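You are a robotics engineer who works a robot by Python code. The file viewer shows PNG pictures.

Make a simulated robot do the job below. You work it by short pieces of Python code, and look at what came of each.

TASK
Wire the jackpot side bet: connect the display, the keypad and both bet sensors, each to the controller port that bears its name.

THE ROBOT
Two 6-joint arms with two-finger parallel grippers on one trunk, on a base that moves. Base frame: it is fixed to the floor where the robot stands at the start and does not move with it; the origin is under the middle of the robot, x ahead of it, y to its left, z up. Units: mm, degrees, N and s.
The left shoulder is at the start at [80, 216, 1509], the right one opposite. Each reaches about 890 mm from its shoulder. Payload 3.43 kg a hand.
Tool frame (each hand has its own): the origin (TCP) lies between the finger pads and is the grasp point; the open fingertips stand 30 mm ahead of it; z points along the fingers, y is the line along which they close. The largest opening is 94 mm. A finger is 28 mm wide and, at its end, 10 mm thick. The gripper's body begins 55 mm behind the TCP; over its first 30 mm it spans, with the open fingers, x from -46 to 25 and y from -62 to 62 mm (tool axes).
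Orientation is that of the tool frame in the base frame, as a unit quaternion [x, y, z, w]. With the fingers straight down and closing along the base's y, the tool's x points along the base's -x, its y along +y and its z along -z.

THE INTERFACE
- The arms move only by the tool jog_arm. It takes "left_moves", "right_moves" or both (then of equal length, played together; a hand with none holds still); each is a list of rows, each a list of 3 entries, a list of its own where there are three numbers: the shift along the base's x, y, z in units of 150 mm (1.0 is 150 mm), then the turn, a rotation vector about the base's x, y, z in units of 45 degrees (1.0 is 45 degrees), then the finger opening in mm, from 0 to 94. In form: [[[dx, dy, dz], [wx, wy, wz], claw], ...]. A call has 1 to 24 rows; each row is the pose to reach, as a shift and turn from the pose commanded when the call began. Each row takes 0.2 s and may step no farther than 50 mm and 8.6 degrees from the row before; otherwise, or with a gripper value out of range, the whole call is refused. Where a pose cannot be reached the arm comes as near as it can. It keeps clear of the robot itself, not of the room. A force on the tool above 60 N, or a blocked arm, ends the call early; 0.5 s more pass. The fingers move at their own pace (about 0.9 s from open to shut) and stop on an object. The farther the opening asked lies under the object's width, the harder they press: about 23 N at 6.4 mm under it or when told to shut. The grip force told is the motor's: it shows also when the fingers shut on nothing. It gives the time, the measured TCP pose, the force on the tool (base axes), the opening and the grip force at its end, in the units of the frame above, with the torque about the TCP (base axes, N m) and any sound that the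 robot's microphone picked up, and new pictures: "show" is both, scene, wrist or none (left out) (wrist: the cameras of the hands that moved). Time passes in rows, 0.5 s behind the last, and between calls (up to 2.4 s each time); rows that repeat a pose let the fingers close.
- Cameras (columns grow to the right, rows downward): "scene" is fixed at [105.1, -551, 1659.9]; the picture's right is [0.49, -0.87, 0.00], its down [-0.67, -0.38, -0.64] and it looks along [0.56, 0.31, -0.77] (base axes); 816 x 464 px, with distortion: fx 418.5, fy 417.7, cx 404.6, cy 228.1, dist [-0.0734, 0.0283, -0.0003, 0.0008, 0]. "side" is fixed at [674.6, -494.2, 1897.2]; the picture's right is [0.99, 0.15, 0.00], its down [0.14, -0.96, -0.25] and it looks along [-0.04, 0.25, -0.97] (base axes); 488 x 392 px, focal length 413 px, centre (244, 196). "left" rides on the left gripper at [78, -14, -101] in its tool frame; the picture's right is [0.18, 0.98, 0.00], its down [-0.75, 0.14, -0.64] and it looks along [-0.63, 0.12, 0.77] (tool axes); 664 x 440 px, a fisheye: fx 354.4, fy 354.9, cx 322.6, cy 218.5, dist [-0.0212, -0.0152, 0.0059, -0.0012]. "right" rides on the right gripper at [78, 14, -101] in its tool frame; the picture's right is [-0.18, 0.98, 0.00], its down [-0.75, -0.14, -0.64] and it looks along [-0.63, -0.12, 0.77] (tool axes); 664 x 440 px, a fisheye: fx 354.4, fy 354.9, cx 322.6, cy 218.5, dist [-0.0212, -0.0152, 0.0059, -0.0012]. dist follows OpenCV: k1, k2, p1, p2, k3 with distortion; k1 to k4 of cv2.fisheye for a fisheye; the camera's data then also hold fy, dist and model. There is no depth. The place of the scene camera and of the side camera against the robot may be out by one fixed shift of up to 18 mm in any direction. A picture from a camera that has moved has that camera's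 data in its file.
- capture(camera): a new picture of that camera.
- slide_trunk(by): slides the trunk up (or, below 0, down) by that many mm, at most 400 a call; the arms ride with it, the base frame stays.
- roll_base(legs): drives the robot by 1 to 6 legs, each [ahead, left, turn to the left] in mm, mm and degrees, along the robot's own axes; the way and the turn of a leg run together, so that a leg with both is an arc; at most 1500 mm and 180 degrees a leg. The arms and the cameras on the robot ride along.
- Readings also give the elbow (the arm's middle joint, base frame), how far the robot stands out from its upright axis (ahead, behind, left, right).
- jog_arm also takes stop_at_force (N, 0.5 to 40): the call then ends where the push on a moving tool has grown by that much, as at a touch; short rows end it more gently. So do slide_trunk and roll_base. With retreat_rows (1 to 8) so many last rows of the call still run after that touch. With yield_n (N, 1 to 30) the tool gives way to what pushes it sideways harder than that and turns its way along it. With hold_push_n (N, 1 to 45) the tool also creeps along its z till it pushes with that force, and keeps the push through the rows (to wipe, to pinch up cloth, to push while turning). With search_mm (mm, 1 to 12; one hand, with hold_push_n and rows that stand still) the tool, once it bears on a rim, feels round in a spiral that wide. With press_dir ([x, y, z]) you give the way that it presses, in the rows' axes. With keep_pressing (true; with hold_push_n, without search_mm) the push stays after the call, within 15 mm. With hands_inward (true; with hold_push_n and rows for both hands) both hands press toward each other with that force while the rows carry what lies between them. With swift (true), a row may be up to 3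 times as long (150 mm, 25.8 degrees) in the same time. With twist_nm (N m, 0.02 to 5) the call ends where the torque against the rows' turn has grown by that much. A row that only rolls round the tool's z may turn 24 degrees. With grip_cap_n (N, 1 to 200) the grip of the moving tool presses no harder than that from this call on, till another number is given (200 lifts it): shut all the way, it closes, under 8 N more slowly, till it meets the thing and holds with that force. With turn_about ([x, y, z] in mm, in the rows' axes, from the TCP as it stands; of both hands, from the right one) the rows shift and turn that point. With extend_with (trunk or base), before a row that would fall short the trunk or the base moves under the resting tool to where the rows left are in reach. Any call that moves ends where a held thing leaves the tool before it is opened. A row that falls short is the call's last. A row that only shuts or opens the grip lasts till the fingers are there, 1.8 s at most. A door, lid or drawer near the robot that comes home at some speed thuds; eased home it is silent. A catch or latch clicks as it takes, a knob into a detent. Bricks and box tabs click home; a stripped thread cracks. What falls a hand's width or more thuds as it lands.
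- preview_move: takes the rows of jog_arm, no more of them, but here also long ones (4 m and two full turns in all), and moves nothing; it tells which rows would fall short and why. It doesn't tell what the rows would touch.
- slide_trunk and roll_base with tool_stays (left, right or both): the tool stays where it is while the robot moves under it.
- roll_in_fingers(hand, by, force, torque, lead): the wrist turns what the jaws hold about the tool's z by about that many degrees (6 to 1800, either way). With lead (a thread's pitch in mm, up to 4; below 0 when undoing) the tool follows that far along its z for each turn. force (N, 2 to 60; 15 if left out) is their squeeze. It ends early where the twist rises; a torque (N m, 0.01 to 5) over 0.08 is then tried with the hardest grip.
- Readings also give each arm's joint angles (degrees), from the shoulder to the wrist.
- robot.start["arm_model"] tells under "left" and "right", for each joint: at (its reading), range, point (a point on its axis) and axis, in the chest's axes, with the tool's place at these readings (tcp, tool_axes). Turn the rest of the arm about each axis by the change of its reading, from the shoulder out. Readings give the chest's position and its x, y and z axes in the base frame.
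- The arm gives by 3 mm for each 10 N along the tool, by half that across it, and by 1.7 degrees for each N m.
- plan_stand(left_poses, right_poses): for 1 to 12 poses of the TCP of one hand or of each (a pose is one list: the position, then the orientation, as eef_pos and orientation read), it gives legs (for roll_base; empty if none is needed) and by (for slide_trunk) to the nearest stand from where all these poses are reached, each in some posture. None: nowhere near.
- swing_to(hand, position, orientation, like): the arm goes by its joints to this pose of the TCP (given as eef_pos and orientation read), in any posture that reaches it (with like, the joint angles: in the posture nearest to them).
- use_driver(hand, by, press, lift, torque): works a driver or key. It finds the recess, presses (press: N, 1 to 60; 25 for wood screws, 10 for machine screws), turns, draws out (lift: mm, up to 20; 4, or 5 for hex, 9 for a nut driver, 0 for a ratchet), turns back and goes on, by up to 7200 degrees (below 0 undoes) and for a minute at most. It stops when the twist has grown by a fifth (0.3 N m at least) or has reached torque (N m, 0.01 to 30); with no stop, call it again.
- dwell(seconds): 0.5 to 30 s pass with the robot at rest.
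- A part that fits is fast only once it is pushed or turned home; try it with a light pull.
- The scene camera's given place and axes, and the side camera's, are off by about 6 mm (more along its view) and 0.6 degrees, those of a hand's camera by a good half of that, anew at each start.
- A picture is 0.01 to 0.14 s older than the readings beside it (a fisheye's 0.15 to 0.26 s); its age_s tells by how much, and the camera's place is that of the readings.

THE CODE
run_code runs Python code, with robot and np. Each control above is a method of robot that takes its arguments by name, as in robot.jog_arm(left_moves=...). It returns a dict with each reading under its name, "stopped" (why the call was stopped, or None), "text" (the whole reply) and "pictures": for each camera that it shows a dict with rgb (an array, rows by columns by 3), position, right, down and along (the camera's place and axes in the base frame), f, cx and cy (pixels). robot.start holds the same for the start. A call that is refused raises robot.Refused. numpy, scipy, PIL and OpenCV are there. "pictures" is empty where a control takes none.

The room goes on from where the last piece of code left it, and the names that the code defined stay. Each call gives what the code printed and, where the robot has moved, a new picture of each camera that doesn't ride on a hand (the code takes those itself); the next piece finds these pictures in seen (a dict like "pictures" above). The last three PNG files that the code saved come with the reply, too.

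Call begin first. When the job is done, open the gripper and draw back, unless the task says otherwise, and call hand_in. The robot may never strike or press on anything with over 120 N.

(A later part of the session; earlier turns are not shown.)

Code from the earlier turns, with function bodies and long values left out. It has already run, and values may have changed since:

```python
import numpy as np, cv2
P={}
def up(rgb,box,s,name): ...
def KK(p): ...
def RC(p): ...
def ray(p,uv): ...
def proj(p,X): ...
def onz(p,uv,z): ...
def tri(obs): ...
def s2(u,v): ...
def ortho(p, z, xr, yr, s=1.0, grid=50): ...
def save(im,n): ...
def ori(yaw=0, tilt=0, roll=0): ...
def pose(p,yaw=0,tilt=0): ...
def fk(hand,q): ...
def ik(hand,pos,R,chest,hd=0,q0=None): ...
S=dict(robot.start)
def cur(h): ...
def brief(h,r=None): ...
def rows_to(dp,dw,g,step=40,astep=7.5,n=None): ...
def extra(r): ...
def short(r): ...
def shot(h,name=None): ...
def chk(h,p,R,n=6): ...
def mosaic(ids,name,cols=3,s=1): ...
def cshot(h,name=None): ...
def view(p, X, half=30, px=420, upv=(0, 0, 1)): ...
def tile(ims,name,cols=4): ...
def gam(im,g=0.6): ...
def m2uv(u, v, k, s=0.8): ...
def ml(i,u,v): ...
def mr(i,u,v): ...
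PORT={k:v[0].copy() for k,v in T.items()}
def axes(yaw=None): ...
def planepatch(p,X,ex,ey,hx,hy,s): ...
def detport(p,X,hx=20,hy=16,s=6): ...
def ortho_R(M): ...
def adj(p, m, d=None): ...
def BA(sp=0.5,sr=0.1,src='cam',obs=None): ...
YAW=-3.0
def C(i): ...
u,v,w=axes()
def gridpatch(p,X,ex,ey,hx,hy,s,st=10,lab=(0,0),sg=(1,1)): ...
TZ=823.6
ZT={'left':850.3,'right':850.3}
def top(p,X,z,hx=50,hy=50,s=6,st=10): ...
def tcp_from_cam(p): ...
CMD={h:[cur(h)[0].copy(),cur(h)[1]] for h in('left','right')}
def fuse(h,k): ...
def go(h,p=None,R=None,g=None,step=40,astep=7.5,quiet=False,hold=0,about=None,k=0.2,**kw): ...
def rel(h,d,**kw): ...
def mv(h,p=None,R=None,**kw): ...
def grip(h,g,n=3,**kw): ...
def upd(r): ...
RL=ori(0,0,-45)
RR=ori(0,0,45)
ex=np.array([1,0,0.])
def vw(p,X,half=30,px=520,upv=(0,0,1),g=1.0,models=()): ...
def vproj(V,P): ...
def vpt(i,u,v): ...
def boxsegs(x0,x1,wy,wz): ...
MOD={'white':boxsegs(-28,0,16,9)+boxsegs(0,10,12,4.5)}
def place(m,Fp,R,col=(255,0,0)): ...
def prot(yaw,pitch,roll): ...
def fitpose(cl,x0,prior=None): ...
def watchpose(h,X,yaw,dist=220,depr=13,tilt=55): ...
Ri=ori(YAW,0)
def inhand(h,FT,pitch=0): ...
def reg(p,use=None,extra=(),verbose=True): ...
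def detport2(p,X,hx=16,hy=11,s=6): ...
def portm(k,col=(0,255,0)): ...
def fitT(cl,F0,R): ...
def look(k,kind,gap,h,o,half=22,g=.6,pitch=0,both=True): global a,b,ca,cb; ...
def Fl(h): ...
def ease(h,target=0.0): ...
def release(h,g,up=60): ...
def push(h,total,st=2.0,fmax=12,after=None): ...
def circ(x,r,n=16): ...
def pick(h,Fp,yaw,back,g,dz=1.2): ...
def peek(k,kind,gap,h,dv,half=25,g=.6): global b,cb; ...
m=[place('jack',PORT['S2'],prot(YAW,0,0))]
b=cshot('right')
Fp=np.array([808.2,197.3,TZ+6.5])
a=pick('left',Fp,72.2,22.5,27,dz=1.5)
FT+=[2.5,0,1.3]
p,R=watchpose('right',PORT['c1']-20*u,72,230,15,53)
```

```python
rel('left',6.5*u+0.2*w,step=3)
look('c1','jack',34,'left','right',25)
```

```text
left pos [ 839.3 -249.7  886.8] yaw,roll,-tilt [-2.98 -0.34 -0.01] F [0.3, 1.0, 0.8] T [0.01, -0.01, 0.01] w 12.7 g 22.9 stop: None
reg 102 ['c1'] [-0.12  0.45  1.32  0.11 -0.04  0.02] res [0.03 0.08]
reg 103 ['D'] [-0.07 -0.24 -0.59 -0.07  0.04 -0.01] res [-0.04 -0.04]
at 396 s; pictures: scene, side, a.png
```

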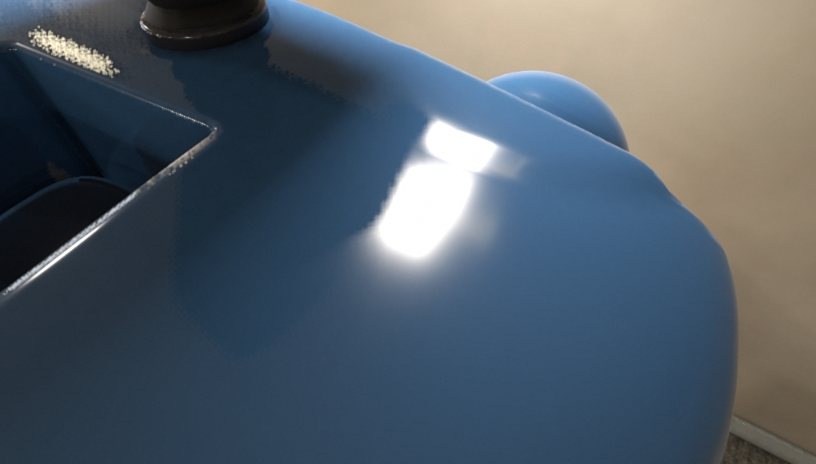

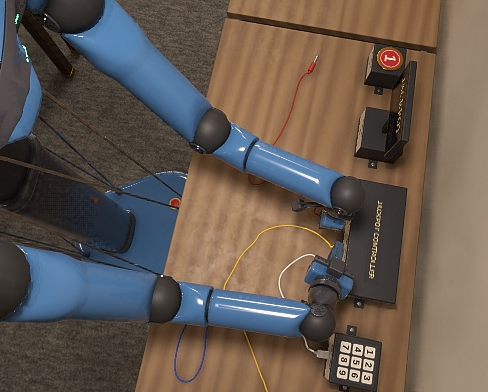

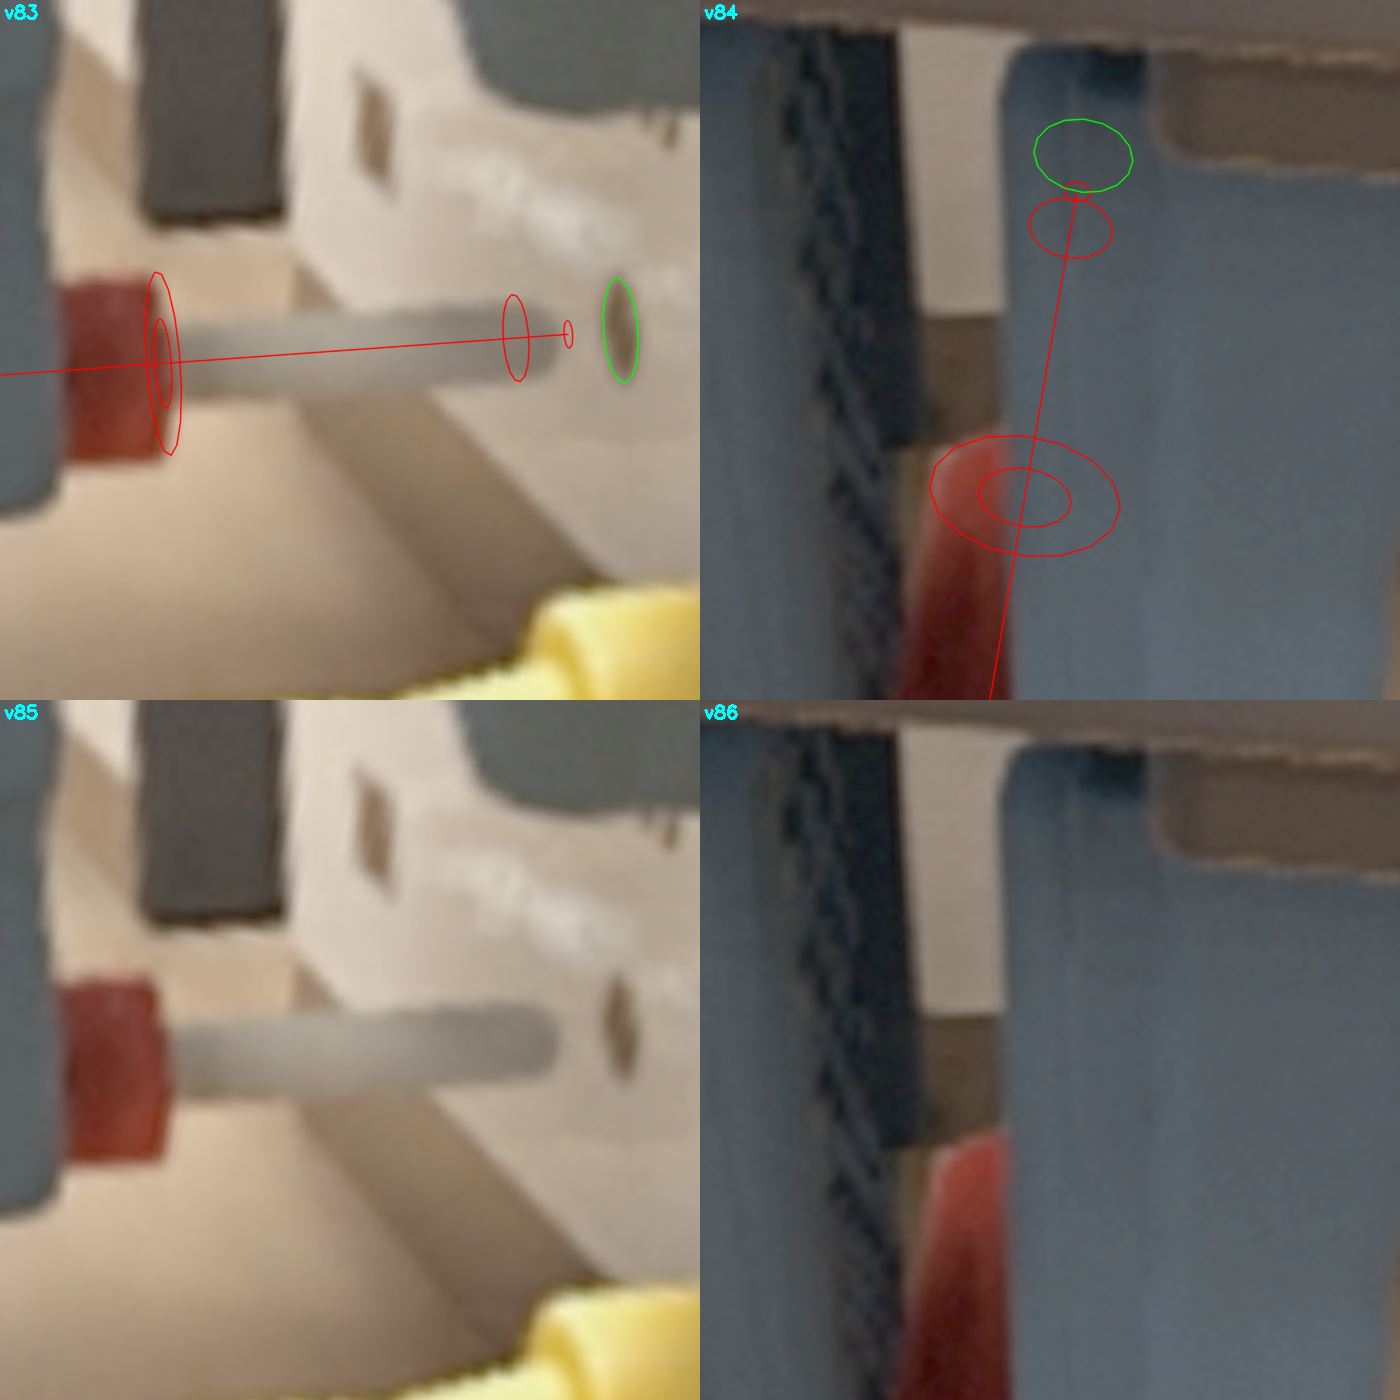

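```python
rel('left',0.4*w,quiet=True)
print(push('left',12,2,7))
if np.linalg.norm(Fl('left'))<6: print(push('left',36,2.5,20,after=14))
look('c1','jack',0,'left','right',25,both=False)
```

```text
cmd 2.0 meas 1.1 F [ 0.15  1.01 -0.2 ] T [-0.02, 0.02, 0.03] w 12.7
cmd 4.0 meas 4.0 F [-0.64 -1.23  0.7 ] T [0.03, -0.02, 0.01] w 12.7
cmd 6.0 meas 5.4 F [ 0.42 -0.28 -0.1 ] T [-0.02, 0.07, -0.02] w 12.7
cmd 8.0 meas 7.7 F [ 1.21 -0.24 -0.1 ] T [-0.01, 0.02, 0.01] w 12.7
cmd 10.0 meas 10.0 F [-0.99 -0.25  1.1 ] T [-0.02, -0.02, -0.05] w 12.7
cmd 12.0 meas 11.1 F [ 0.5   0.03 -0.5 ] T [0.0, 0.05, 0.01] w 12.7
False
cmd 2.5 meas 3.0 F [0.24 1.11 0.2 ] T [0.01, -0.01, -0.01] w 12.7
cmd 5.0 meas 3.7 F [-2.05  0.89 -0.1 ] T [-0.02, 0.05, 0.02] w 12.7
cmd 7.5 meas 6.6 F [-2.89 -0.25 -0.6 ] T [-0.02, 0.05, 0.04] w 12.7
cmd 10.0 meas 8.5 F [-3.05 -0.96 -1.3 ] T [-0.02, 0.1, -0.05] w 12.7
cmd 12.5 meas 10.5 F [-5.11  0.03  0.  ] T [0.0, 0.07, -0.01] w 12.7
cmd 15.0 meas 11.4 F [-7.11  0.03  1.4 ] T [0.02, 0.12, 0.01] w 12.7
cmd 17.5 meas 12.9 F [-10.49  -0.55   1.4 ] T [-0.02, 0.13, -0.01] w 12.7
cmd 20.0 meas 15.7 F [-8.03  0.28  0.7 ] T [0.04, 0.16, -0.03] w 12.7
cmd 22.5 meas 18.0 F [-8.86 -0.97  0.  ] T [0.02, 0.21, 0.02] w 12.7
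cmd 25.0 meas 21.7 F [-9.21  0.02  1.1 ] T [0.0, 0.16, 0.02] w 12.7
  >> heard: snap
cmd 27.5 meas 22.7 F [-10.12   0.17   1.8 ] T [-0.01, 0.16, 0.01] w 12.7
cmd 30.0 meas 22.8 F [-14.96  -1.18   0.3 ] T [-0.02, 0.23, 0.01] w 12.7
True
reg 104 [] [0. 0. 0. 0. 0. 0.] res []
reg 105 ['cD'] [-0.65  0.21 -0.38 -0.    0.05  0.03] res [ 0.02 -0.03]
at 417 s; pictures: scene, side, a.png
```

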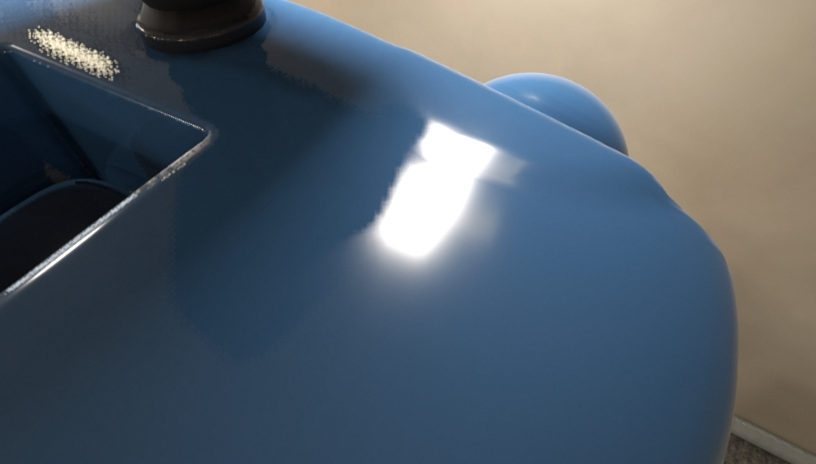

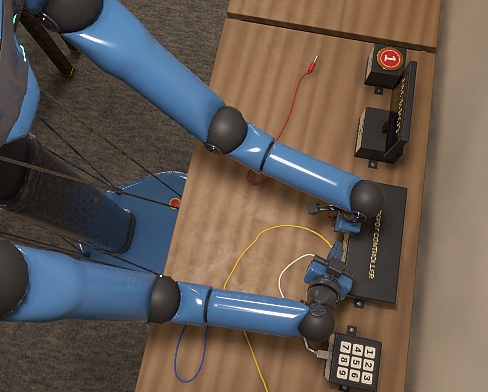

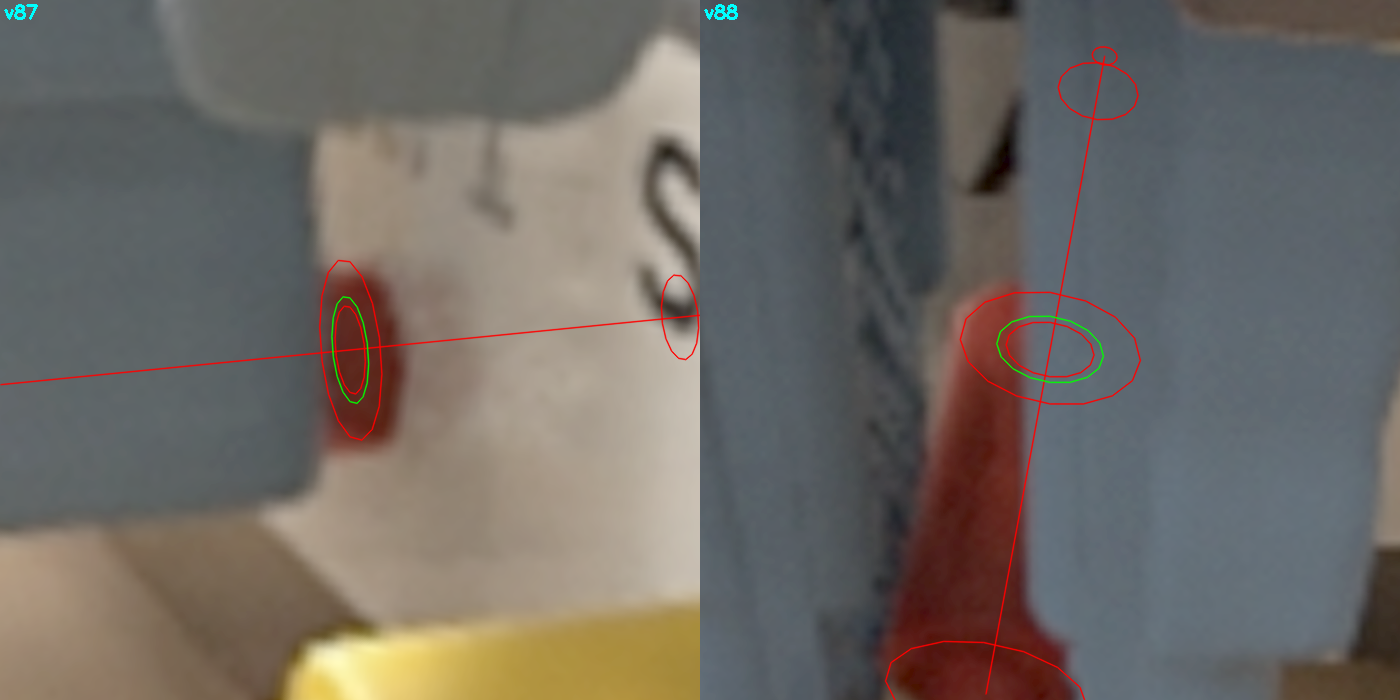

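```python
release('left',28,55)
a=cshot('right'); b=cshot('left')
tile([vw(C(a),PORT['c1']-12*u,30,600,g=.8),vw(C(b),PORT['c1']-12*u,30,600,g=.8)],'b.png',2)
mv('right',[760,-440,945],ori(75,35),g=70,quiet=True)
mv('right',[640,-490,900],ori(88,10),quiet=True)
mv('right',[600,-492,882],ori(88,0))
mv('left',[760,-220,950],ori(-50,20),g=94,quiet=True)
mv('left',[630,-350,895],ori(-100,40))
a=cshot('right'); b=cshot('left')
save(top(a,(595,-495),TZ+13,60,50,7),'a.png')
tile([vw(C(a),[595,-490,830],45,760),vw(C(b),[595,-480,830],45,760)],'c.png',2)
```

```text
eased [ 1.83 -0.5  -2.5 ] [ 873.6 -250.   886.4]
eased [ 0.31 -0.18 -1.7 ] [ 873.6 -250.   886.5]
left pos [ 873.6 -251.1  942.7] yaw,roll,-tilt [-3.09 -0.11 -0.12] F [0.3, 0.4, -0.1] T [-0.01, -0.01, 0.01] w 27.8 g 0.1 stop: None
right pos [ 600.3 -491.6  881. ] yaw,roll,-tilt [87.89 -0.17  0.16] F [-0.3, -0.4, 0.3] T [-0.01, 0.03, -0.02] w 70.7 g 0.1 stop: None
left pos [ 629.6 -349.9  894.4] yaw,roll,-tilt [-100.21    0.19  -40.1 ] F [0.4, -0.2, 0.2] T [-0.03, -0.01, 0.02] w 93.8 g 0.1 stop: None
at 434 s; pictures: scene, side, b.png, a.png, c.png
```

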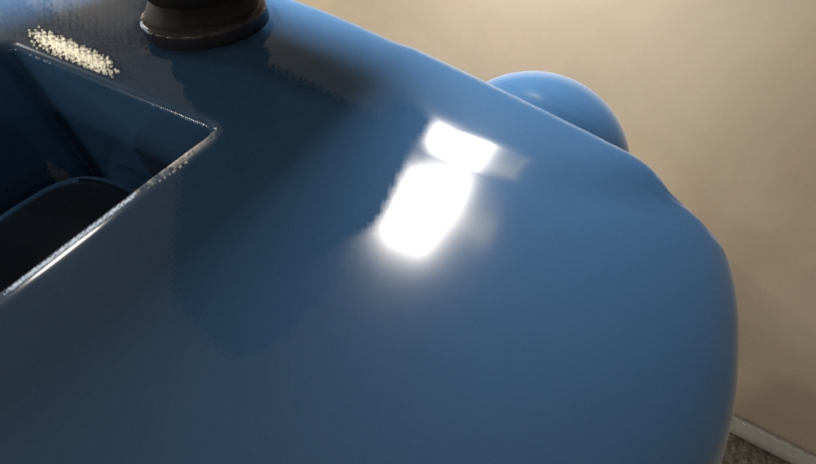

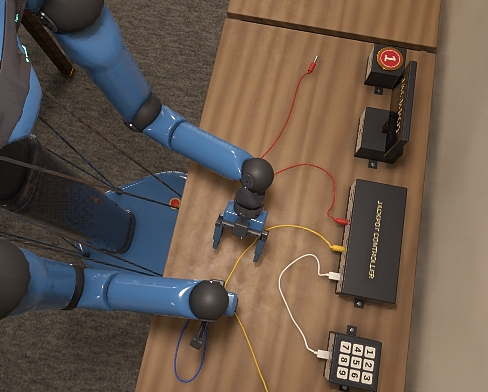

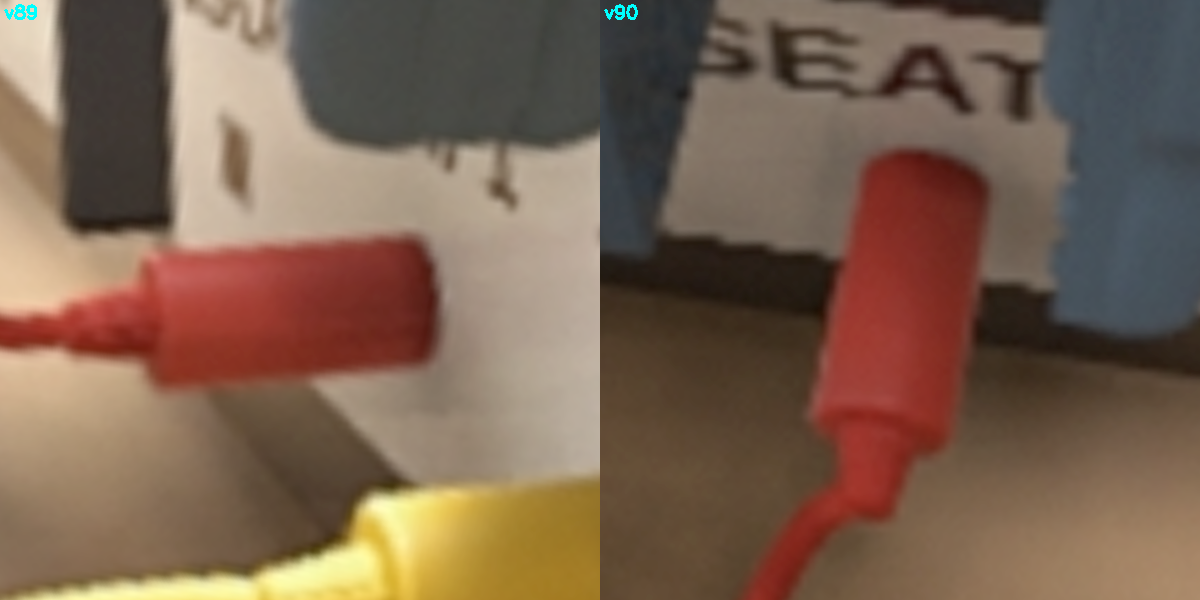

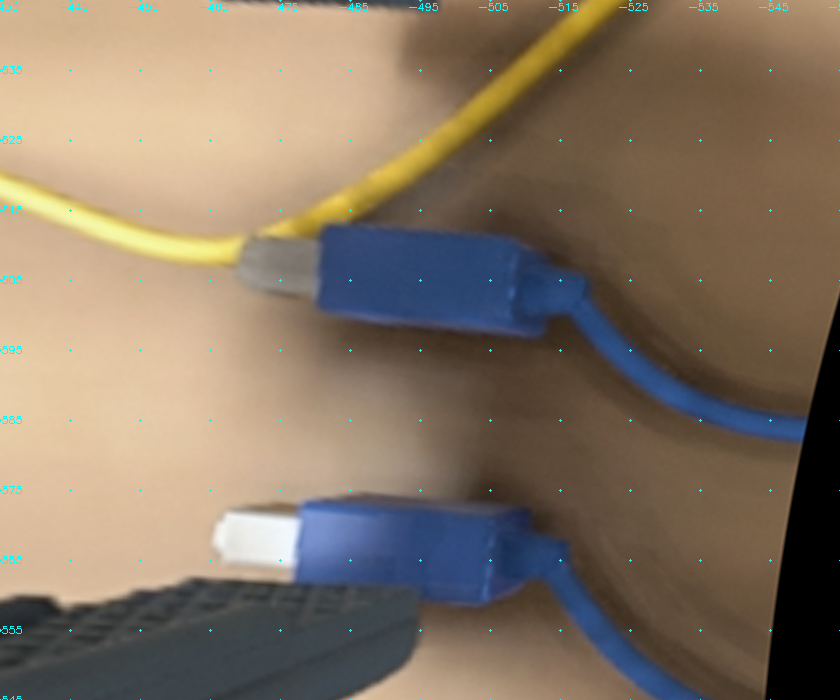

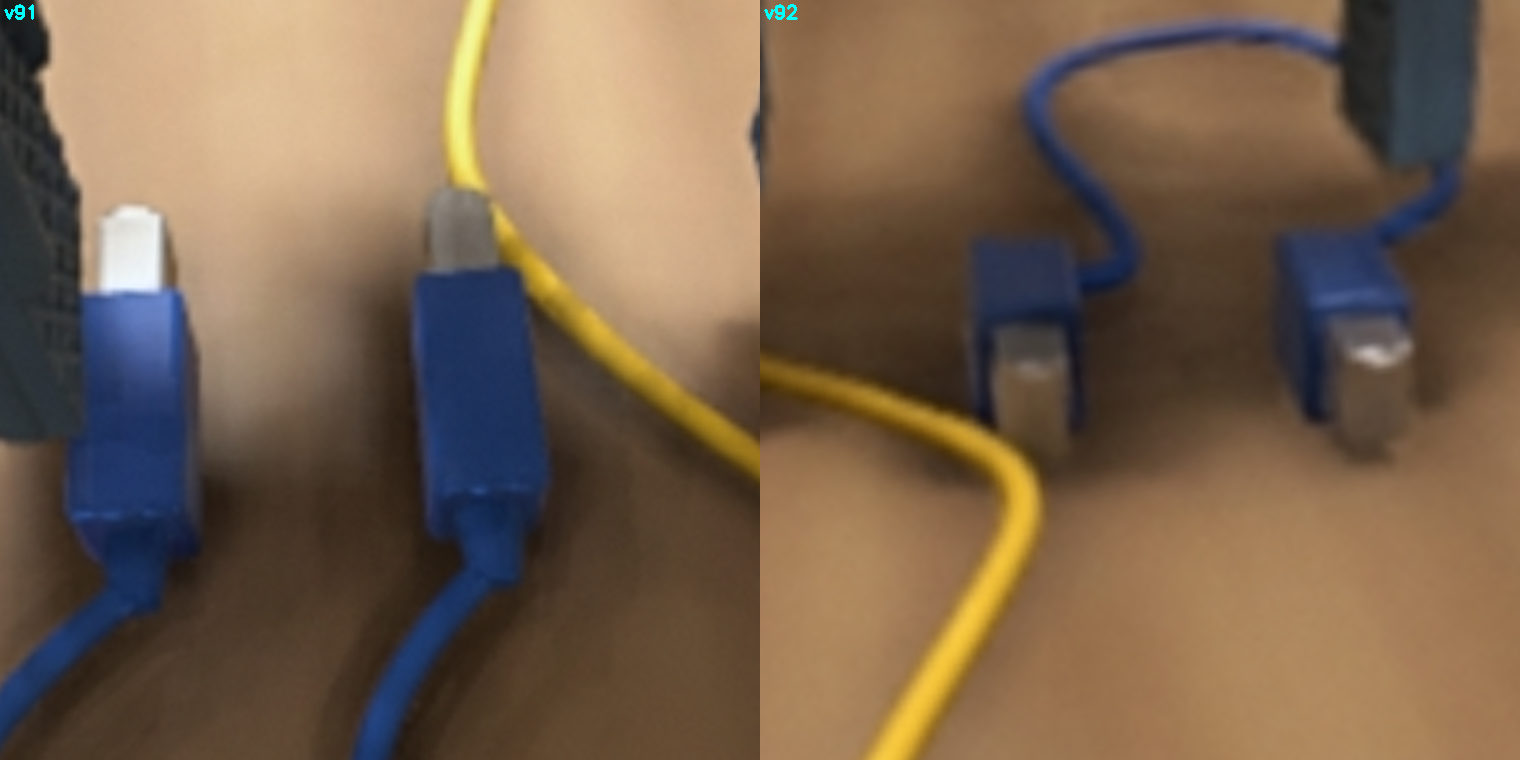

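```python
MOD['blue']=boxsegs(-28,0,16.5,12.5)+boxsegs(0,12,12,8)+boxsegs(12,14,8,4)[4:8]
W,Tn=8.25,6.25
cl=[((0,W,-Tn),vpt(91,415,273)),((0,W,Tn),vpt(91,521,267)),((-28,W,-Tn),vpt(91,433,491)),((-28,W,Tn),vpt(91,548,486)),((-28,-W,-Tn),vpt(91,430,540)),
    ((0,W,Tn),vpt(92,974,312)),((0,W,-Tn),vpt(92,1080,310)),((-28,W,Tn),vpt(92,974,238)),((-28,W,-Tn),vpt(92,1070,238)),((0,-W,-Tn),vpt(92,1086,437))]
x=fitpose(cl,[606,-480,832,88,0,90]); xb=x.copy()
m=[place('blue',x[:3],prot(*x[3:]))]
tile([vw(C(a),[605,-490,830],30,600,models=m),vw(C(b),[605,-480,830],30,600,models=m)],'a.png',2)
print([onz(P['right'],uv,0) for uv in[(518,50),(552,52),(197,83),(78,69)]])
print(chk('left',[606,-472,858],ori(88,0),12))
```

```text
fit [ 607.2  -481.5   830.49   84.01    0.98   89.64] rms 0.77
[array([527.14, 289.52,   0.  ]), array([531.4 , 440.31,   0.  ]), array([ 484.96, -799.57,    0.  ]), array([  267.58, -1251.57,     0.  ])]
(193.2, np.float64(1008.0), array([ -72.,   20.,   76.,  -11.,  -94., -172.]))
at 434 s; pictures: a.png
```

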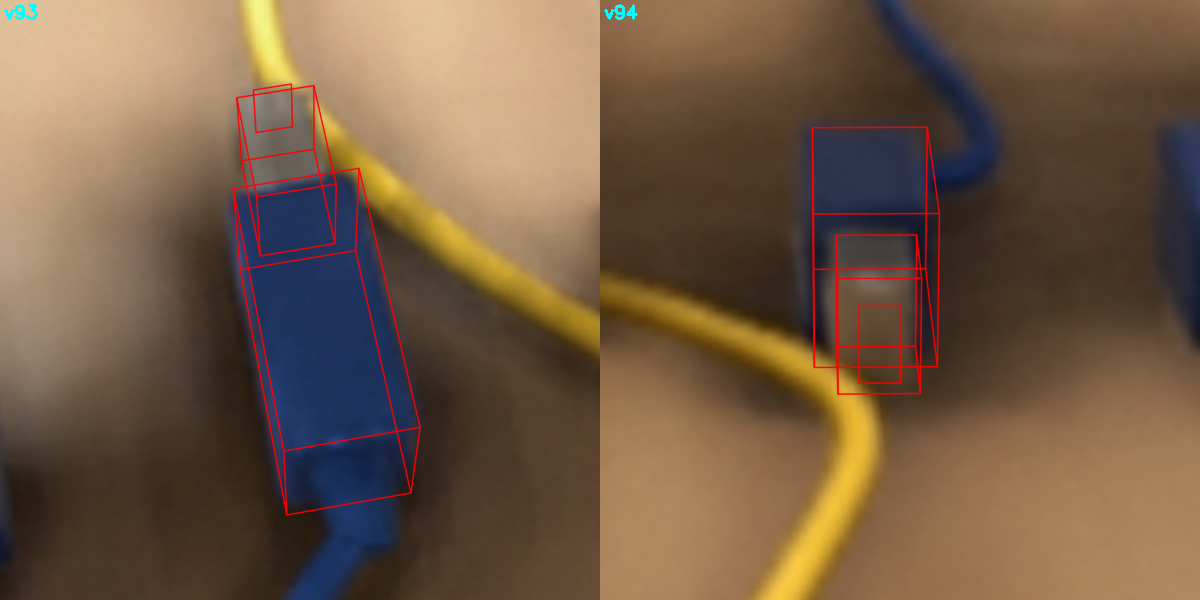

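```python
mv('right',[660,-680,905],ori(40,15),g=34,quiet=True)
mv('right',[740,-700,930],ori(0,15),quiet=True)
mv('left',[660,-380,915],ori(-20,10),g=28,quiet=True)
Fp=xb[:3].copy(); e=prot(xb[3],0,0).apply([1,0,0]); p=Fp+6*e
mv('left',[p[0],p[1],885],ori(xb[3],0),g=28)
a0=cshot('left')
mv('left',[p[0],p[1],ZT['left']+7],ori(xb[3],0),g=28,step=4,stop_at_force=4)
a=cshot('left'); m=[place('blue',xb[:3],prot(*xb[3:]))]
tile([vw(C(a0),Fp,40,700,models=m),vw(C(a),Fp,40,700)],'a.png',2)
```

```text
left pos [ 608.8 -474.6  884.9] yaw,roll,-tilt [84.32  0.09 -0.24] F [0.1, -0.3, 0.5] T [-0.03, 0.01, -0.02] w 27.6 g 0.0 stop: None
left pos [ 608.1 -475.6  857.3] yaw,roll,-tilt [84.16  0.    0.  ] F [0.4, -0.3, -0.2] T [0.03, 0.0, 0.0] w 27.6 g 0.0 stop: None
at 446 s; pictures: scene, side, a.png
```

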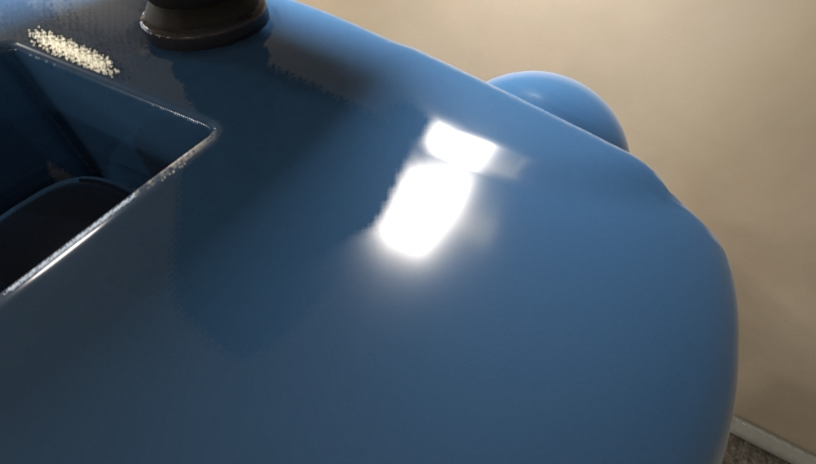

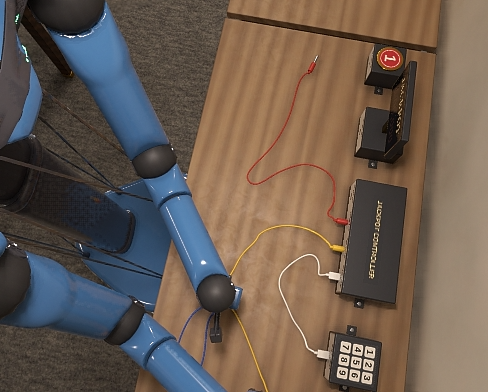

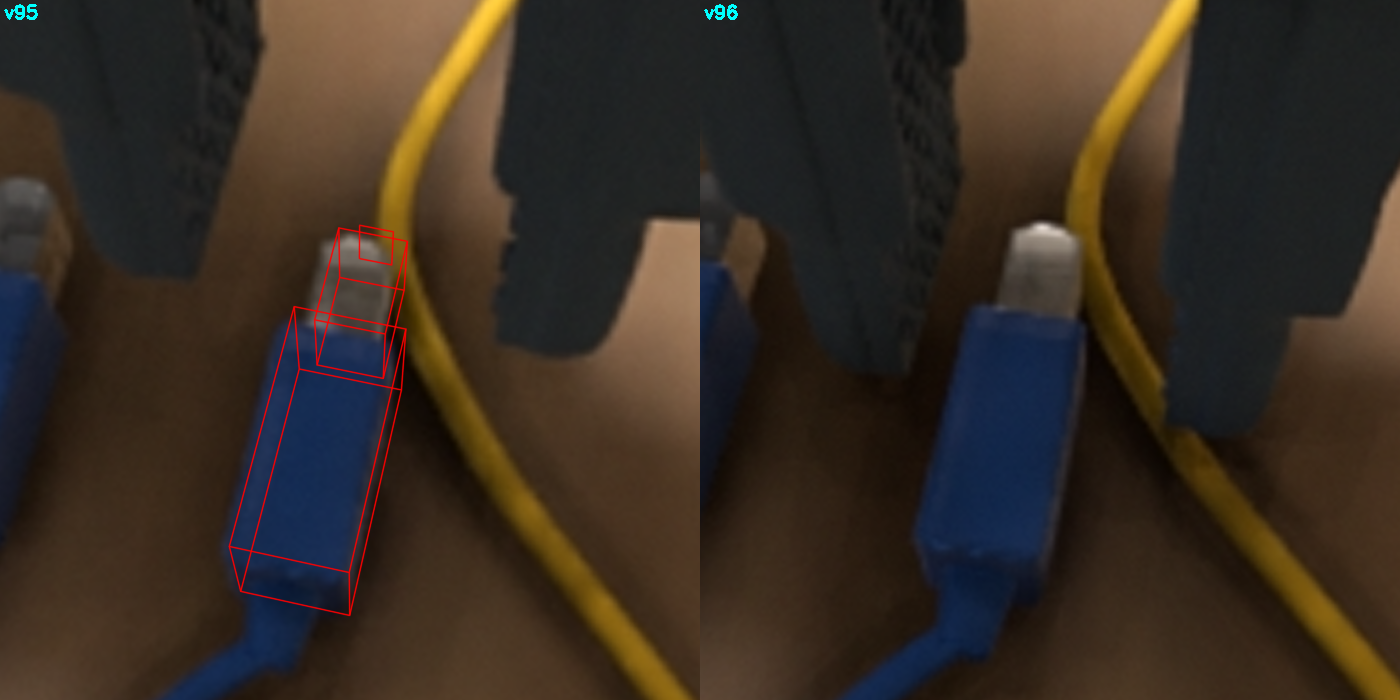

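```python
rel('left',-1.0*e,quiet=True)
grip('left',0)
rel('left',[0,0,25],step=5)
a=cshot('left')
tile([vw(C(a),Fp+[0,0,20],60,700,g=.8)],'a.png',1)
```

```text
left pos [ 608.4 -476.1  857.1] yaw,roll,-tilt [84.16  0.01 -0.16] F [-0.6, -0.4, -0.3] T [0.0, -0.01, 0.02] w 11.9 g 23.6 stop: None
left pos [ 607.1 -476.5  882.3] yaw,roll,-tilt [84.16  0.01 -0.16] F [-0.7, 0.0, 0.2] T [-0.02, -0.02, -0.02] w 11.9 g 23.0 stop: None
at 449 s; pictures: scene, side, a.png
```

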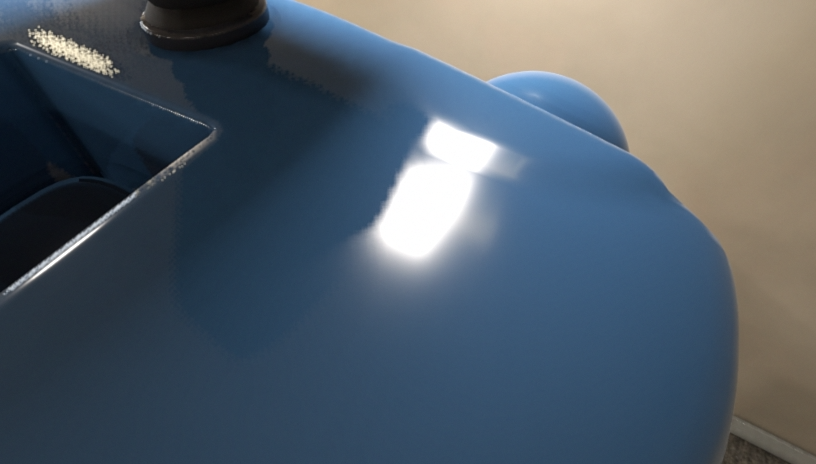

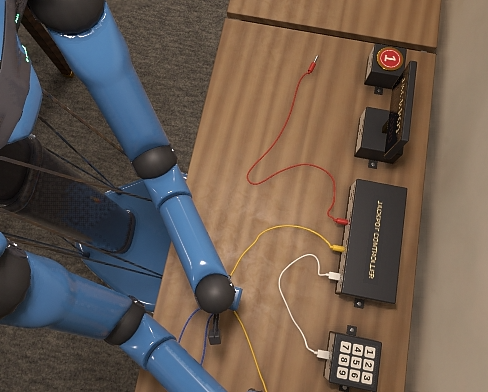

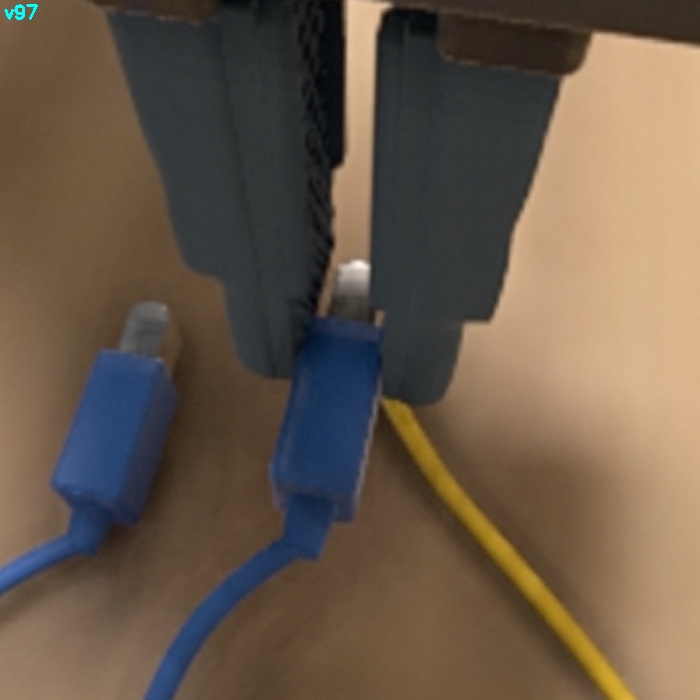

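```python
mv('left',[650,-420,900],ori(70,0),step=12,astep=5,quiet=True)
mv('left',[720,-320,905],ori(40,0),step=12,astep=5,quiet=True)
mv('left',[775,-270,905],ori(0,0),step=12,astep=5)
F=np.array([770,-275,880.])
pl=F+6*ex-RL.apply([0,0,26.5]); pr=F-25*ex-RR.apply([0,0,19])
mv('left',pl,RL,step=15,astep=5)
mv('right',[745,-400,925],ori(0,5,25),quiet=True)
mv('right',pr-RR.apply([0,0,35]),RR)
a=cshot('left'); b=cshot('right')
m=[place('blue',F,prot(0,0,45))]
mosaic([a['id'],b['id']],'b.png',2,1.2)
tile([vw(C(a),F-15*ex,35,760,upv=ex,models=m),vw(C(b),F-15*ex,35,760,upv=ex,models=m)],'a.png',2)
```

```text
left pos [ 775.4 -268.6  905.6] yaw,roll,-tilt [-0.34  0.    0.  ] F [-0.4, -0.4, -1.0] T [-0.02, -0.03, -0.01] w 11.9 g 23.3 stop: None
left pos [ 775.7 -255.8  899.3] yaw,roll,-tilt [  0.18 -44.82   0.45] F [-0.2, -0.6, 0.5] T [-0.03, -0.01, 0.01] w 11.9 g 23.2 stop: None
right pos [ 745.6 -313.1  918.9] yaw,roll,-tilt [-0.09 45.18 -0.09] F [-0.3, -0.1, -0.4] T [0.0, 0.01, 0.01] w 34.3 g 0.0 stop: None
at 462 s; pictures: scene, side, b.png, a.png
```

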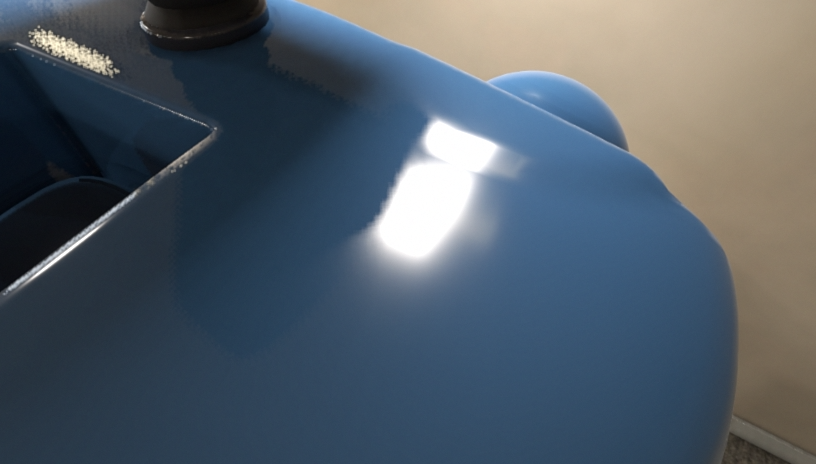

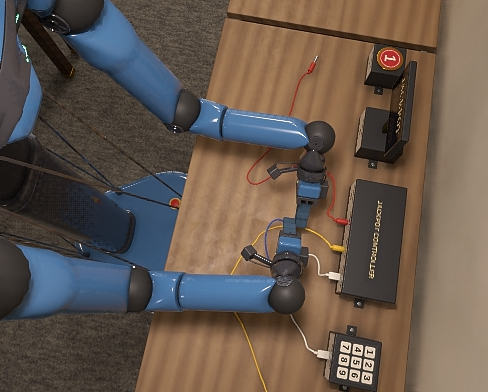

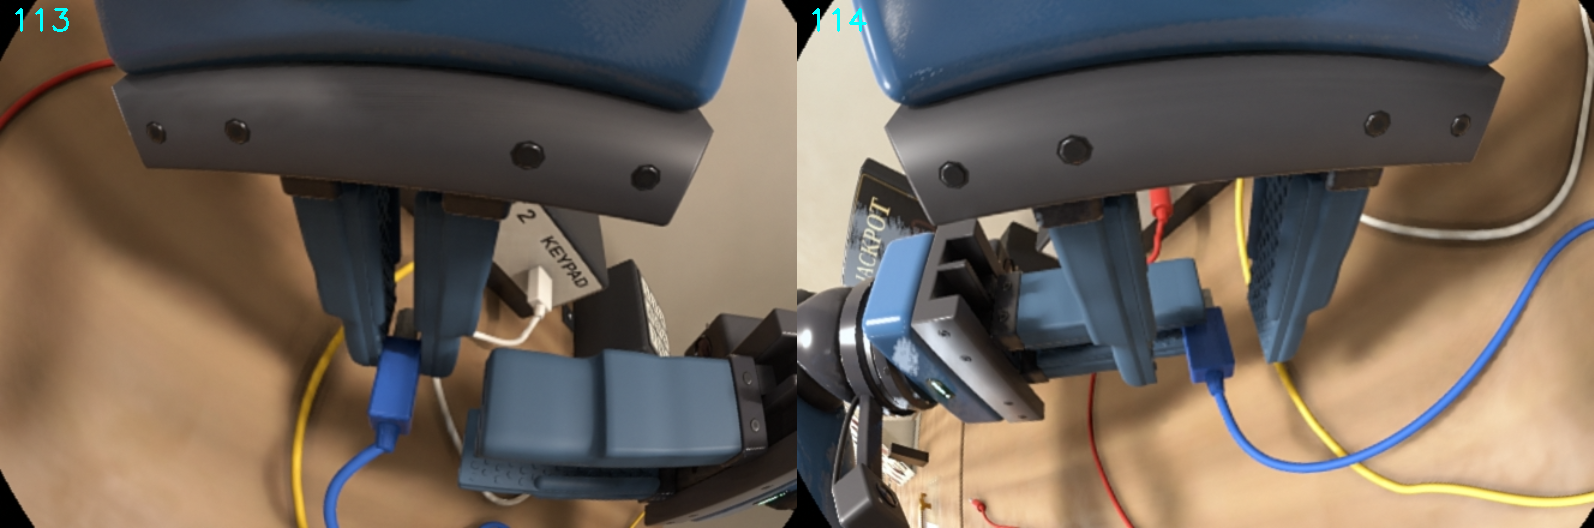

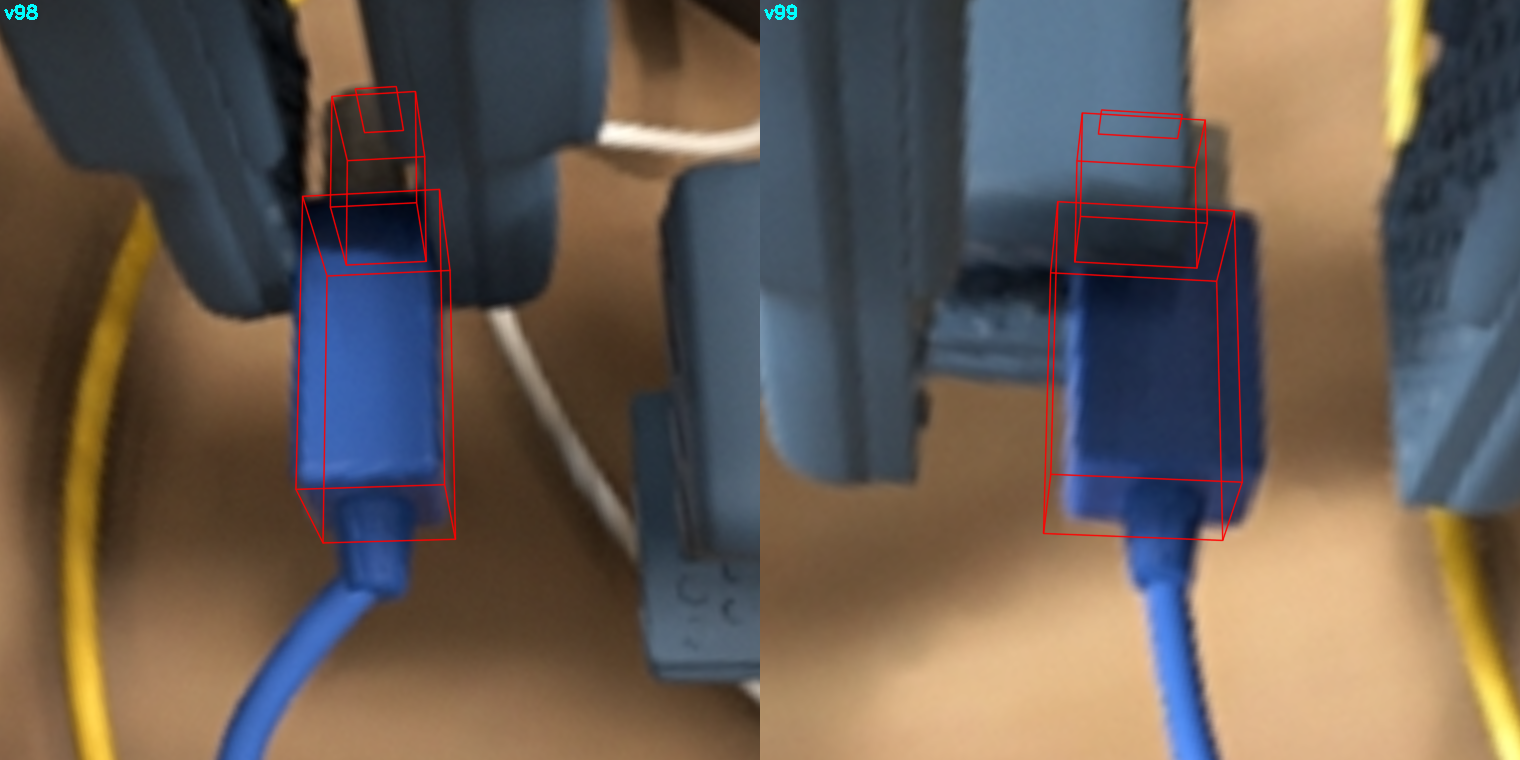

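```python
rel('right',RL.apply([0,0,1.2])-0.5*ex,quiet=True)
r=rel('right',RR.apply([0,0,35]),step=4,stop_at_force=4); assert not short(r)
grip('right',0); assert 14<S['right_gripper_width']<19
grip('left',30,quiet=True)
r=rel('left',RL.apply([0,0,-50])+[5,0,0],step=8); brief('right')
mv('left',[770,-150,950],ori(-20,20,-15),quiet=True)
mv('left',[760,-30,1000],ori(-50,35),g=0,quiet=True)
FT=np.array([-25,0,19.0])
mv('right',[760,-280,900],Ri,step=12,astep=4)
a=cshot('left'); b=cshot('right'); mosaic([a['id'],b['id']],'b.png',2,1.2)
print(S['chest position'])
for z in (1369,1330,1300): print(z,ik('right',PORT['cD']+5*u-Ri.apply(FT),Ri,np.array([251,-290,z]),0.3))
```

```text
right pos [ 743.9 -289.9  892.4] yaw,roll,-tilt [-0.09 45.18 -0.09] F [0.3, -0.6, -0.1] T [0.01, 0.0, 0.01] w 34.3 g 0.0 stop: None
right pos [ 744.1 -290.2  892.4] yaw,roll,-tilt [-0.24 45.03 -0.03] F [0.8, -2.6, -0.1] T [-0.02, 0.02, -0.04] w 16.0 g 23.1 stop: None
left pos [ 781.3 -222.   934.9] yaw,roll,-tilt [  0.12 -45.18   0.3 ] F [0.2, -0.1, 0.3] T [-0.03, -0.01, 0.0] w 30.0 g 0.1 stop: None
right pos [ 744.1 -289.8  892.8] yaw,roll,-tilt [-0.24 45.18 -0.03] F [0.4, -0.1, -0.4] T [0.02, 0.02, -0.03] w 16.0 g 22.3 stop: None
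right pos [ 760.1 -277.9  900.2] yaw,roll,-tilt [-3.21  0.   -0.11] F [0.5, 0.1, 0.1] T [-0.04, 0.03, 0.0] w 16.0 g 23.0 stop: None
[250.3, -289.6, 1367.4]
1369 (array([-30.,  60.,  12.,   0., -72.,  33.]), 10.8, array([ 619., -336., 1221.]))
1330 (array([-30.,  59.,  21.,   0., -81.,  33.]), 0.0, array([ 616., -338., 1176.]))
1300 (array([-30.,  56.,  34.,   0., -90.,  33.]), 0.0, array([ 608., -343., 1126.]))
at 477 s; pictures: scene, side, b.png
```

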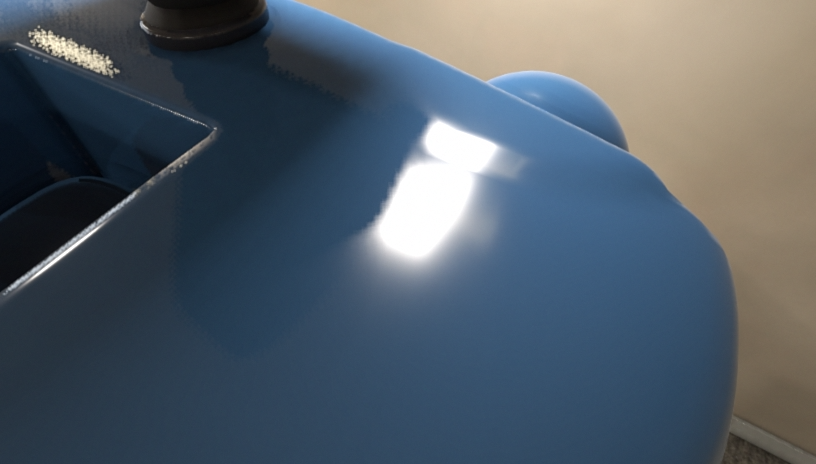

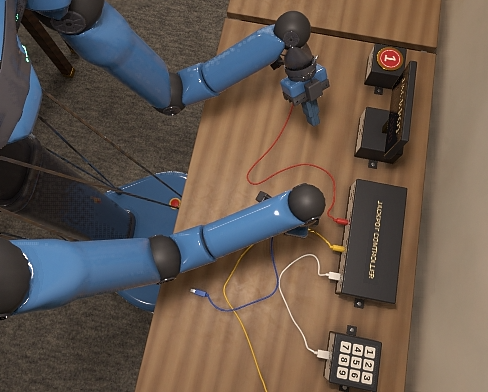

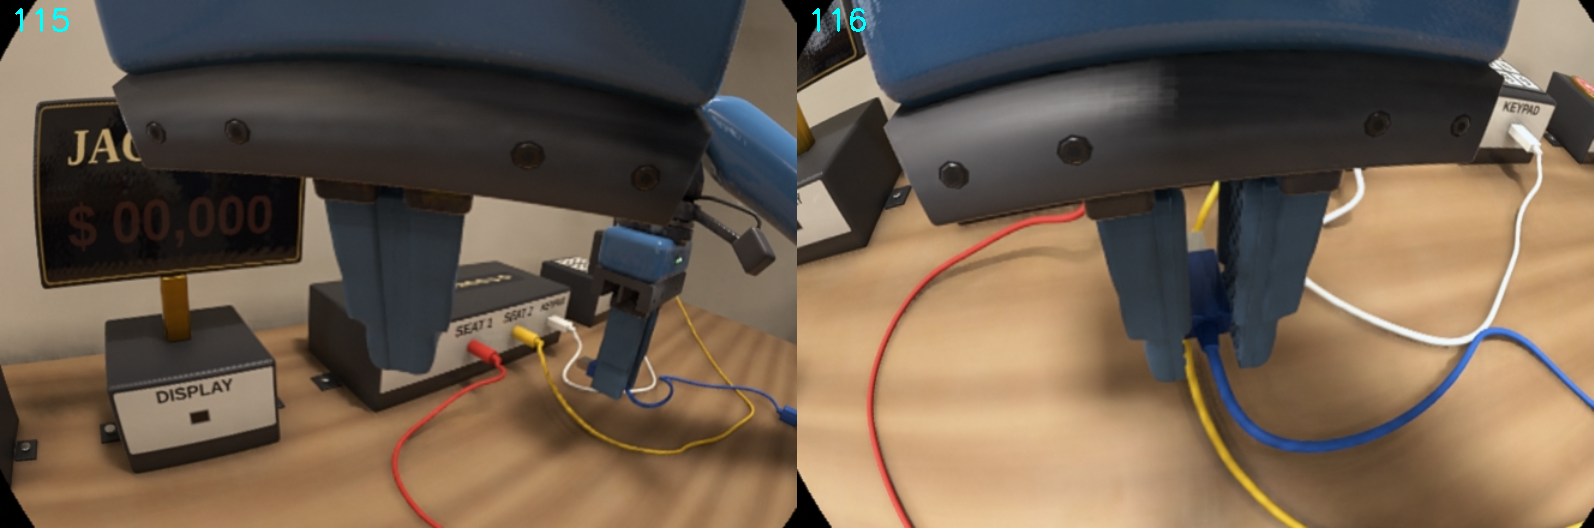

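```python
mv('right',[830,-182,905],Ri,step=12)
r=upd(robot.slide_trunk(by=-65,tool_stays='both')); brief('left'); brief('right'); print(S['chest position'])
for h in('left','right'): CMD[h]=[cur(h)[0].copy(),cur(h)[1]]
mv('right',PORT['cD']-30*u-Ri.apply(FT),Ri,step=8)
p,R=watchpose('left',PORT['cD']-15*u,-72,225,15,53); print(p,chk('left',p,R))
mv('left',p+[-50,30,25],R,quiet=True); mv('left',p,R)
look('cD','blue',30,'right','left',25)
mosaic([a['id'],b['id']],'b.png',2,1.2)
```

```text
right pos [ 829.9 -180.7  906.4] yaw,roll,-tilt [-3.21  0.   -0.11] F [0.3, -0.4, -0.2] T [0.01, -0.01, 0.02] w 16.0 g 23.0 stop: None
  >> left hand out of reach, approached as far as the arm can: row 1
left pos [760.7 -29.3 999.4] yaw,roll,-tilt [-49.82  -0.24 -35.14] F [0.1, -0.7, 0.1] T [0.03, 0.0, 0.01] w 0.0 g 17.6 stop: None
right pos [ 830.4 -181.   906.4] yaw,roll,-tilt [-3.21 -0.11 -0.  ] F [0.4, -0.2, -0.3] T [0.02, -0.05, 0.0] w 16.0 g 23.0 stop: None
[249.5, -289.1, 1324.6]
right pos [ 846.1 -181.1  882.3] yaw,roll,-tilt [-2.64 -0.    0.11] F [-0.2, 0.8, -0.1] T [-0.02, -0.03, -0.01] w 16.0 g 22.9 stop: None
[873.2  -91.22 923.27] (0, np.float64(983.0), array([ 15.,  26.,  75.,  53., -95., -79.]))
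left pos [873.  -91.9 922.9] yaw,roll,-tilt [-72.2    0.1  -53.18] F [0.5, -0.4, 0.2] T [-0.01, 0.01, -0.01] w 0.0 g 18.1 stop: None
reg 117 ['cD'] [-0.44 -0.14 -0.11  0.01  0.01 -0.04] res [-0.03 -0.01]
reg 118 ['D'] [ 0.91 -0.36  0.55  0.02 -0.07 -0.08] res [-0.02  0.07]
at 485 s; pictures: scene, side, a.png, b.png
```

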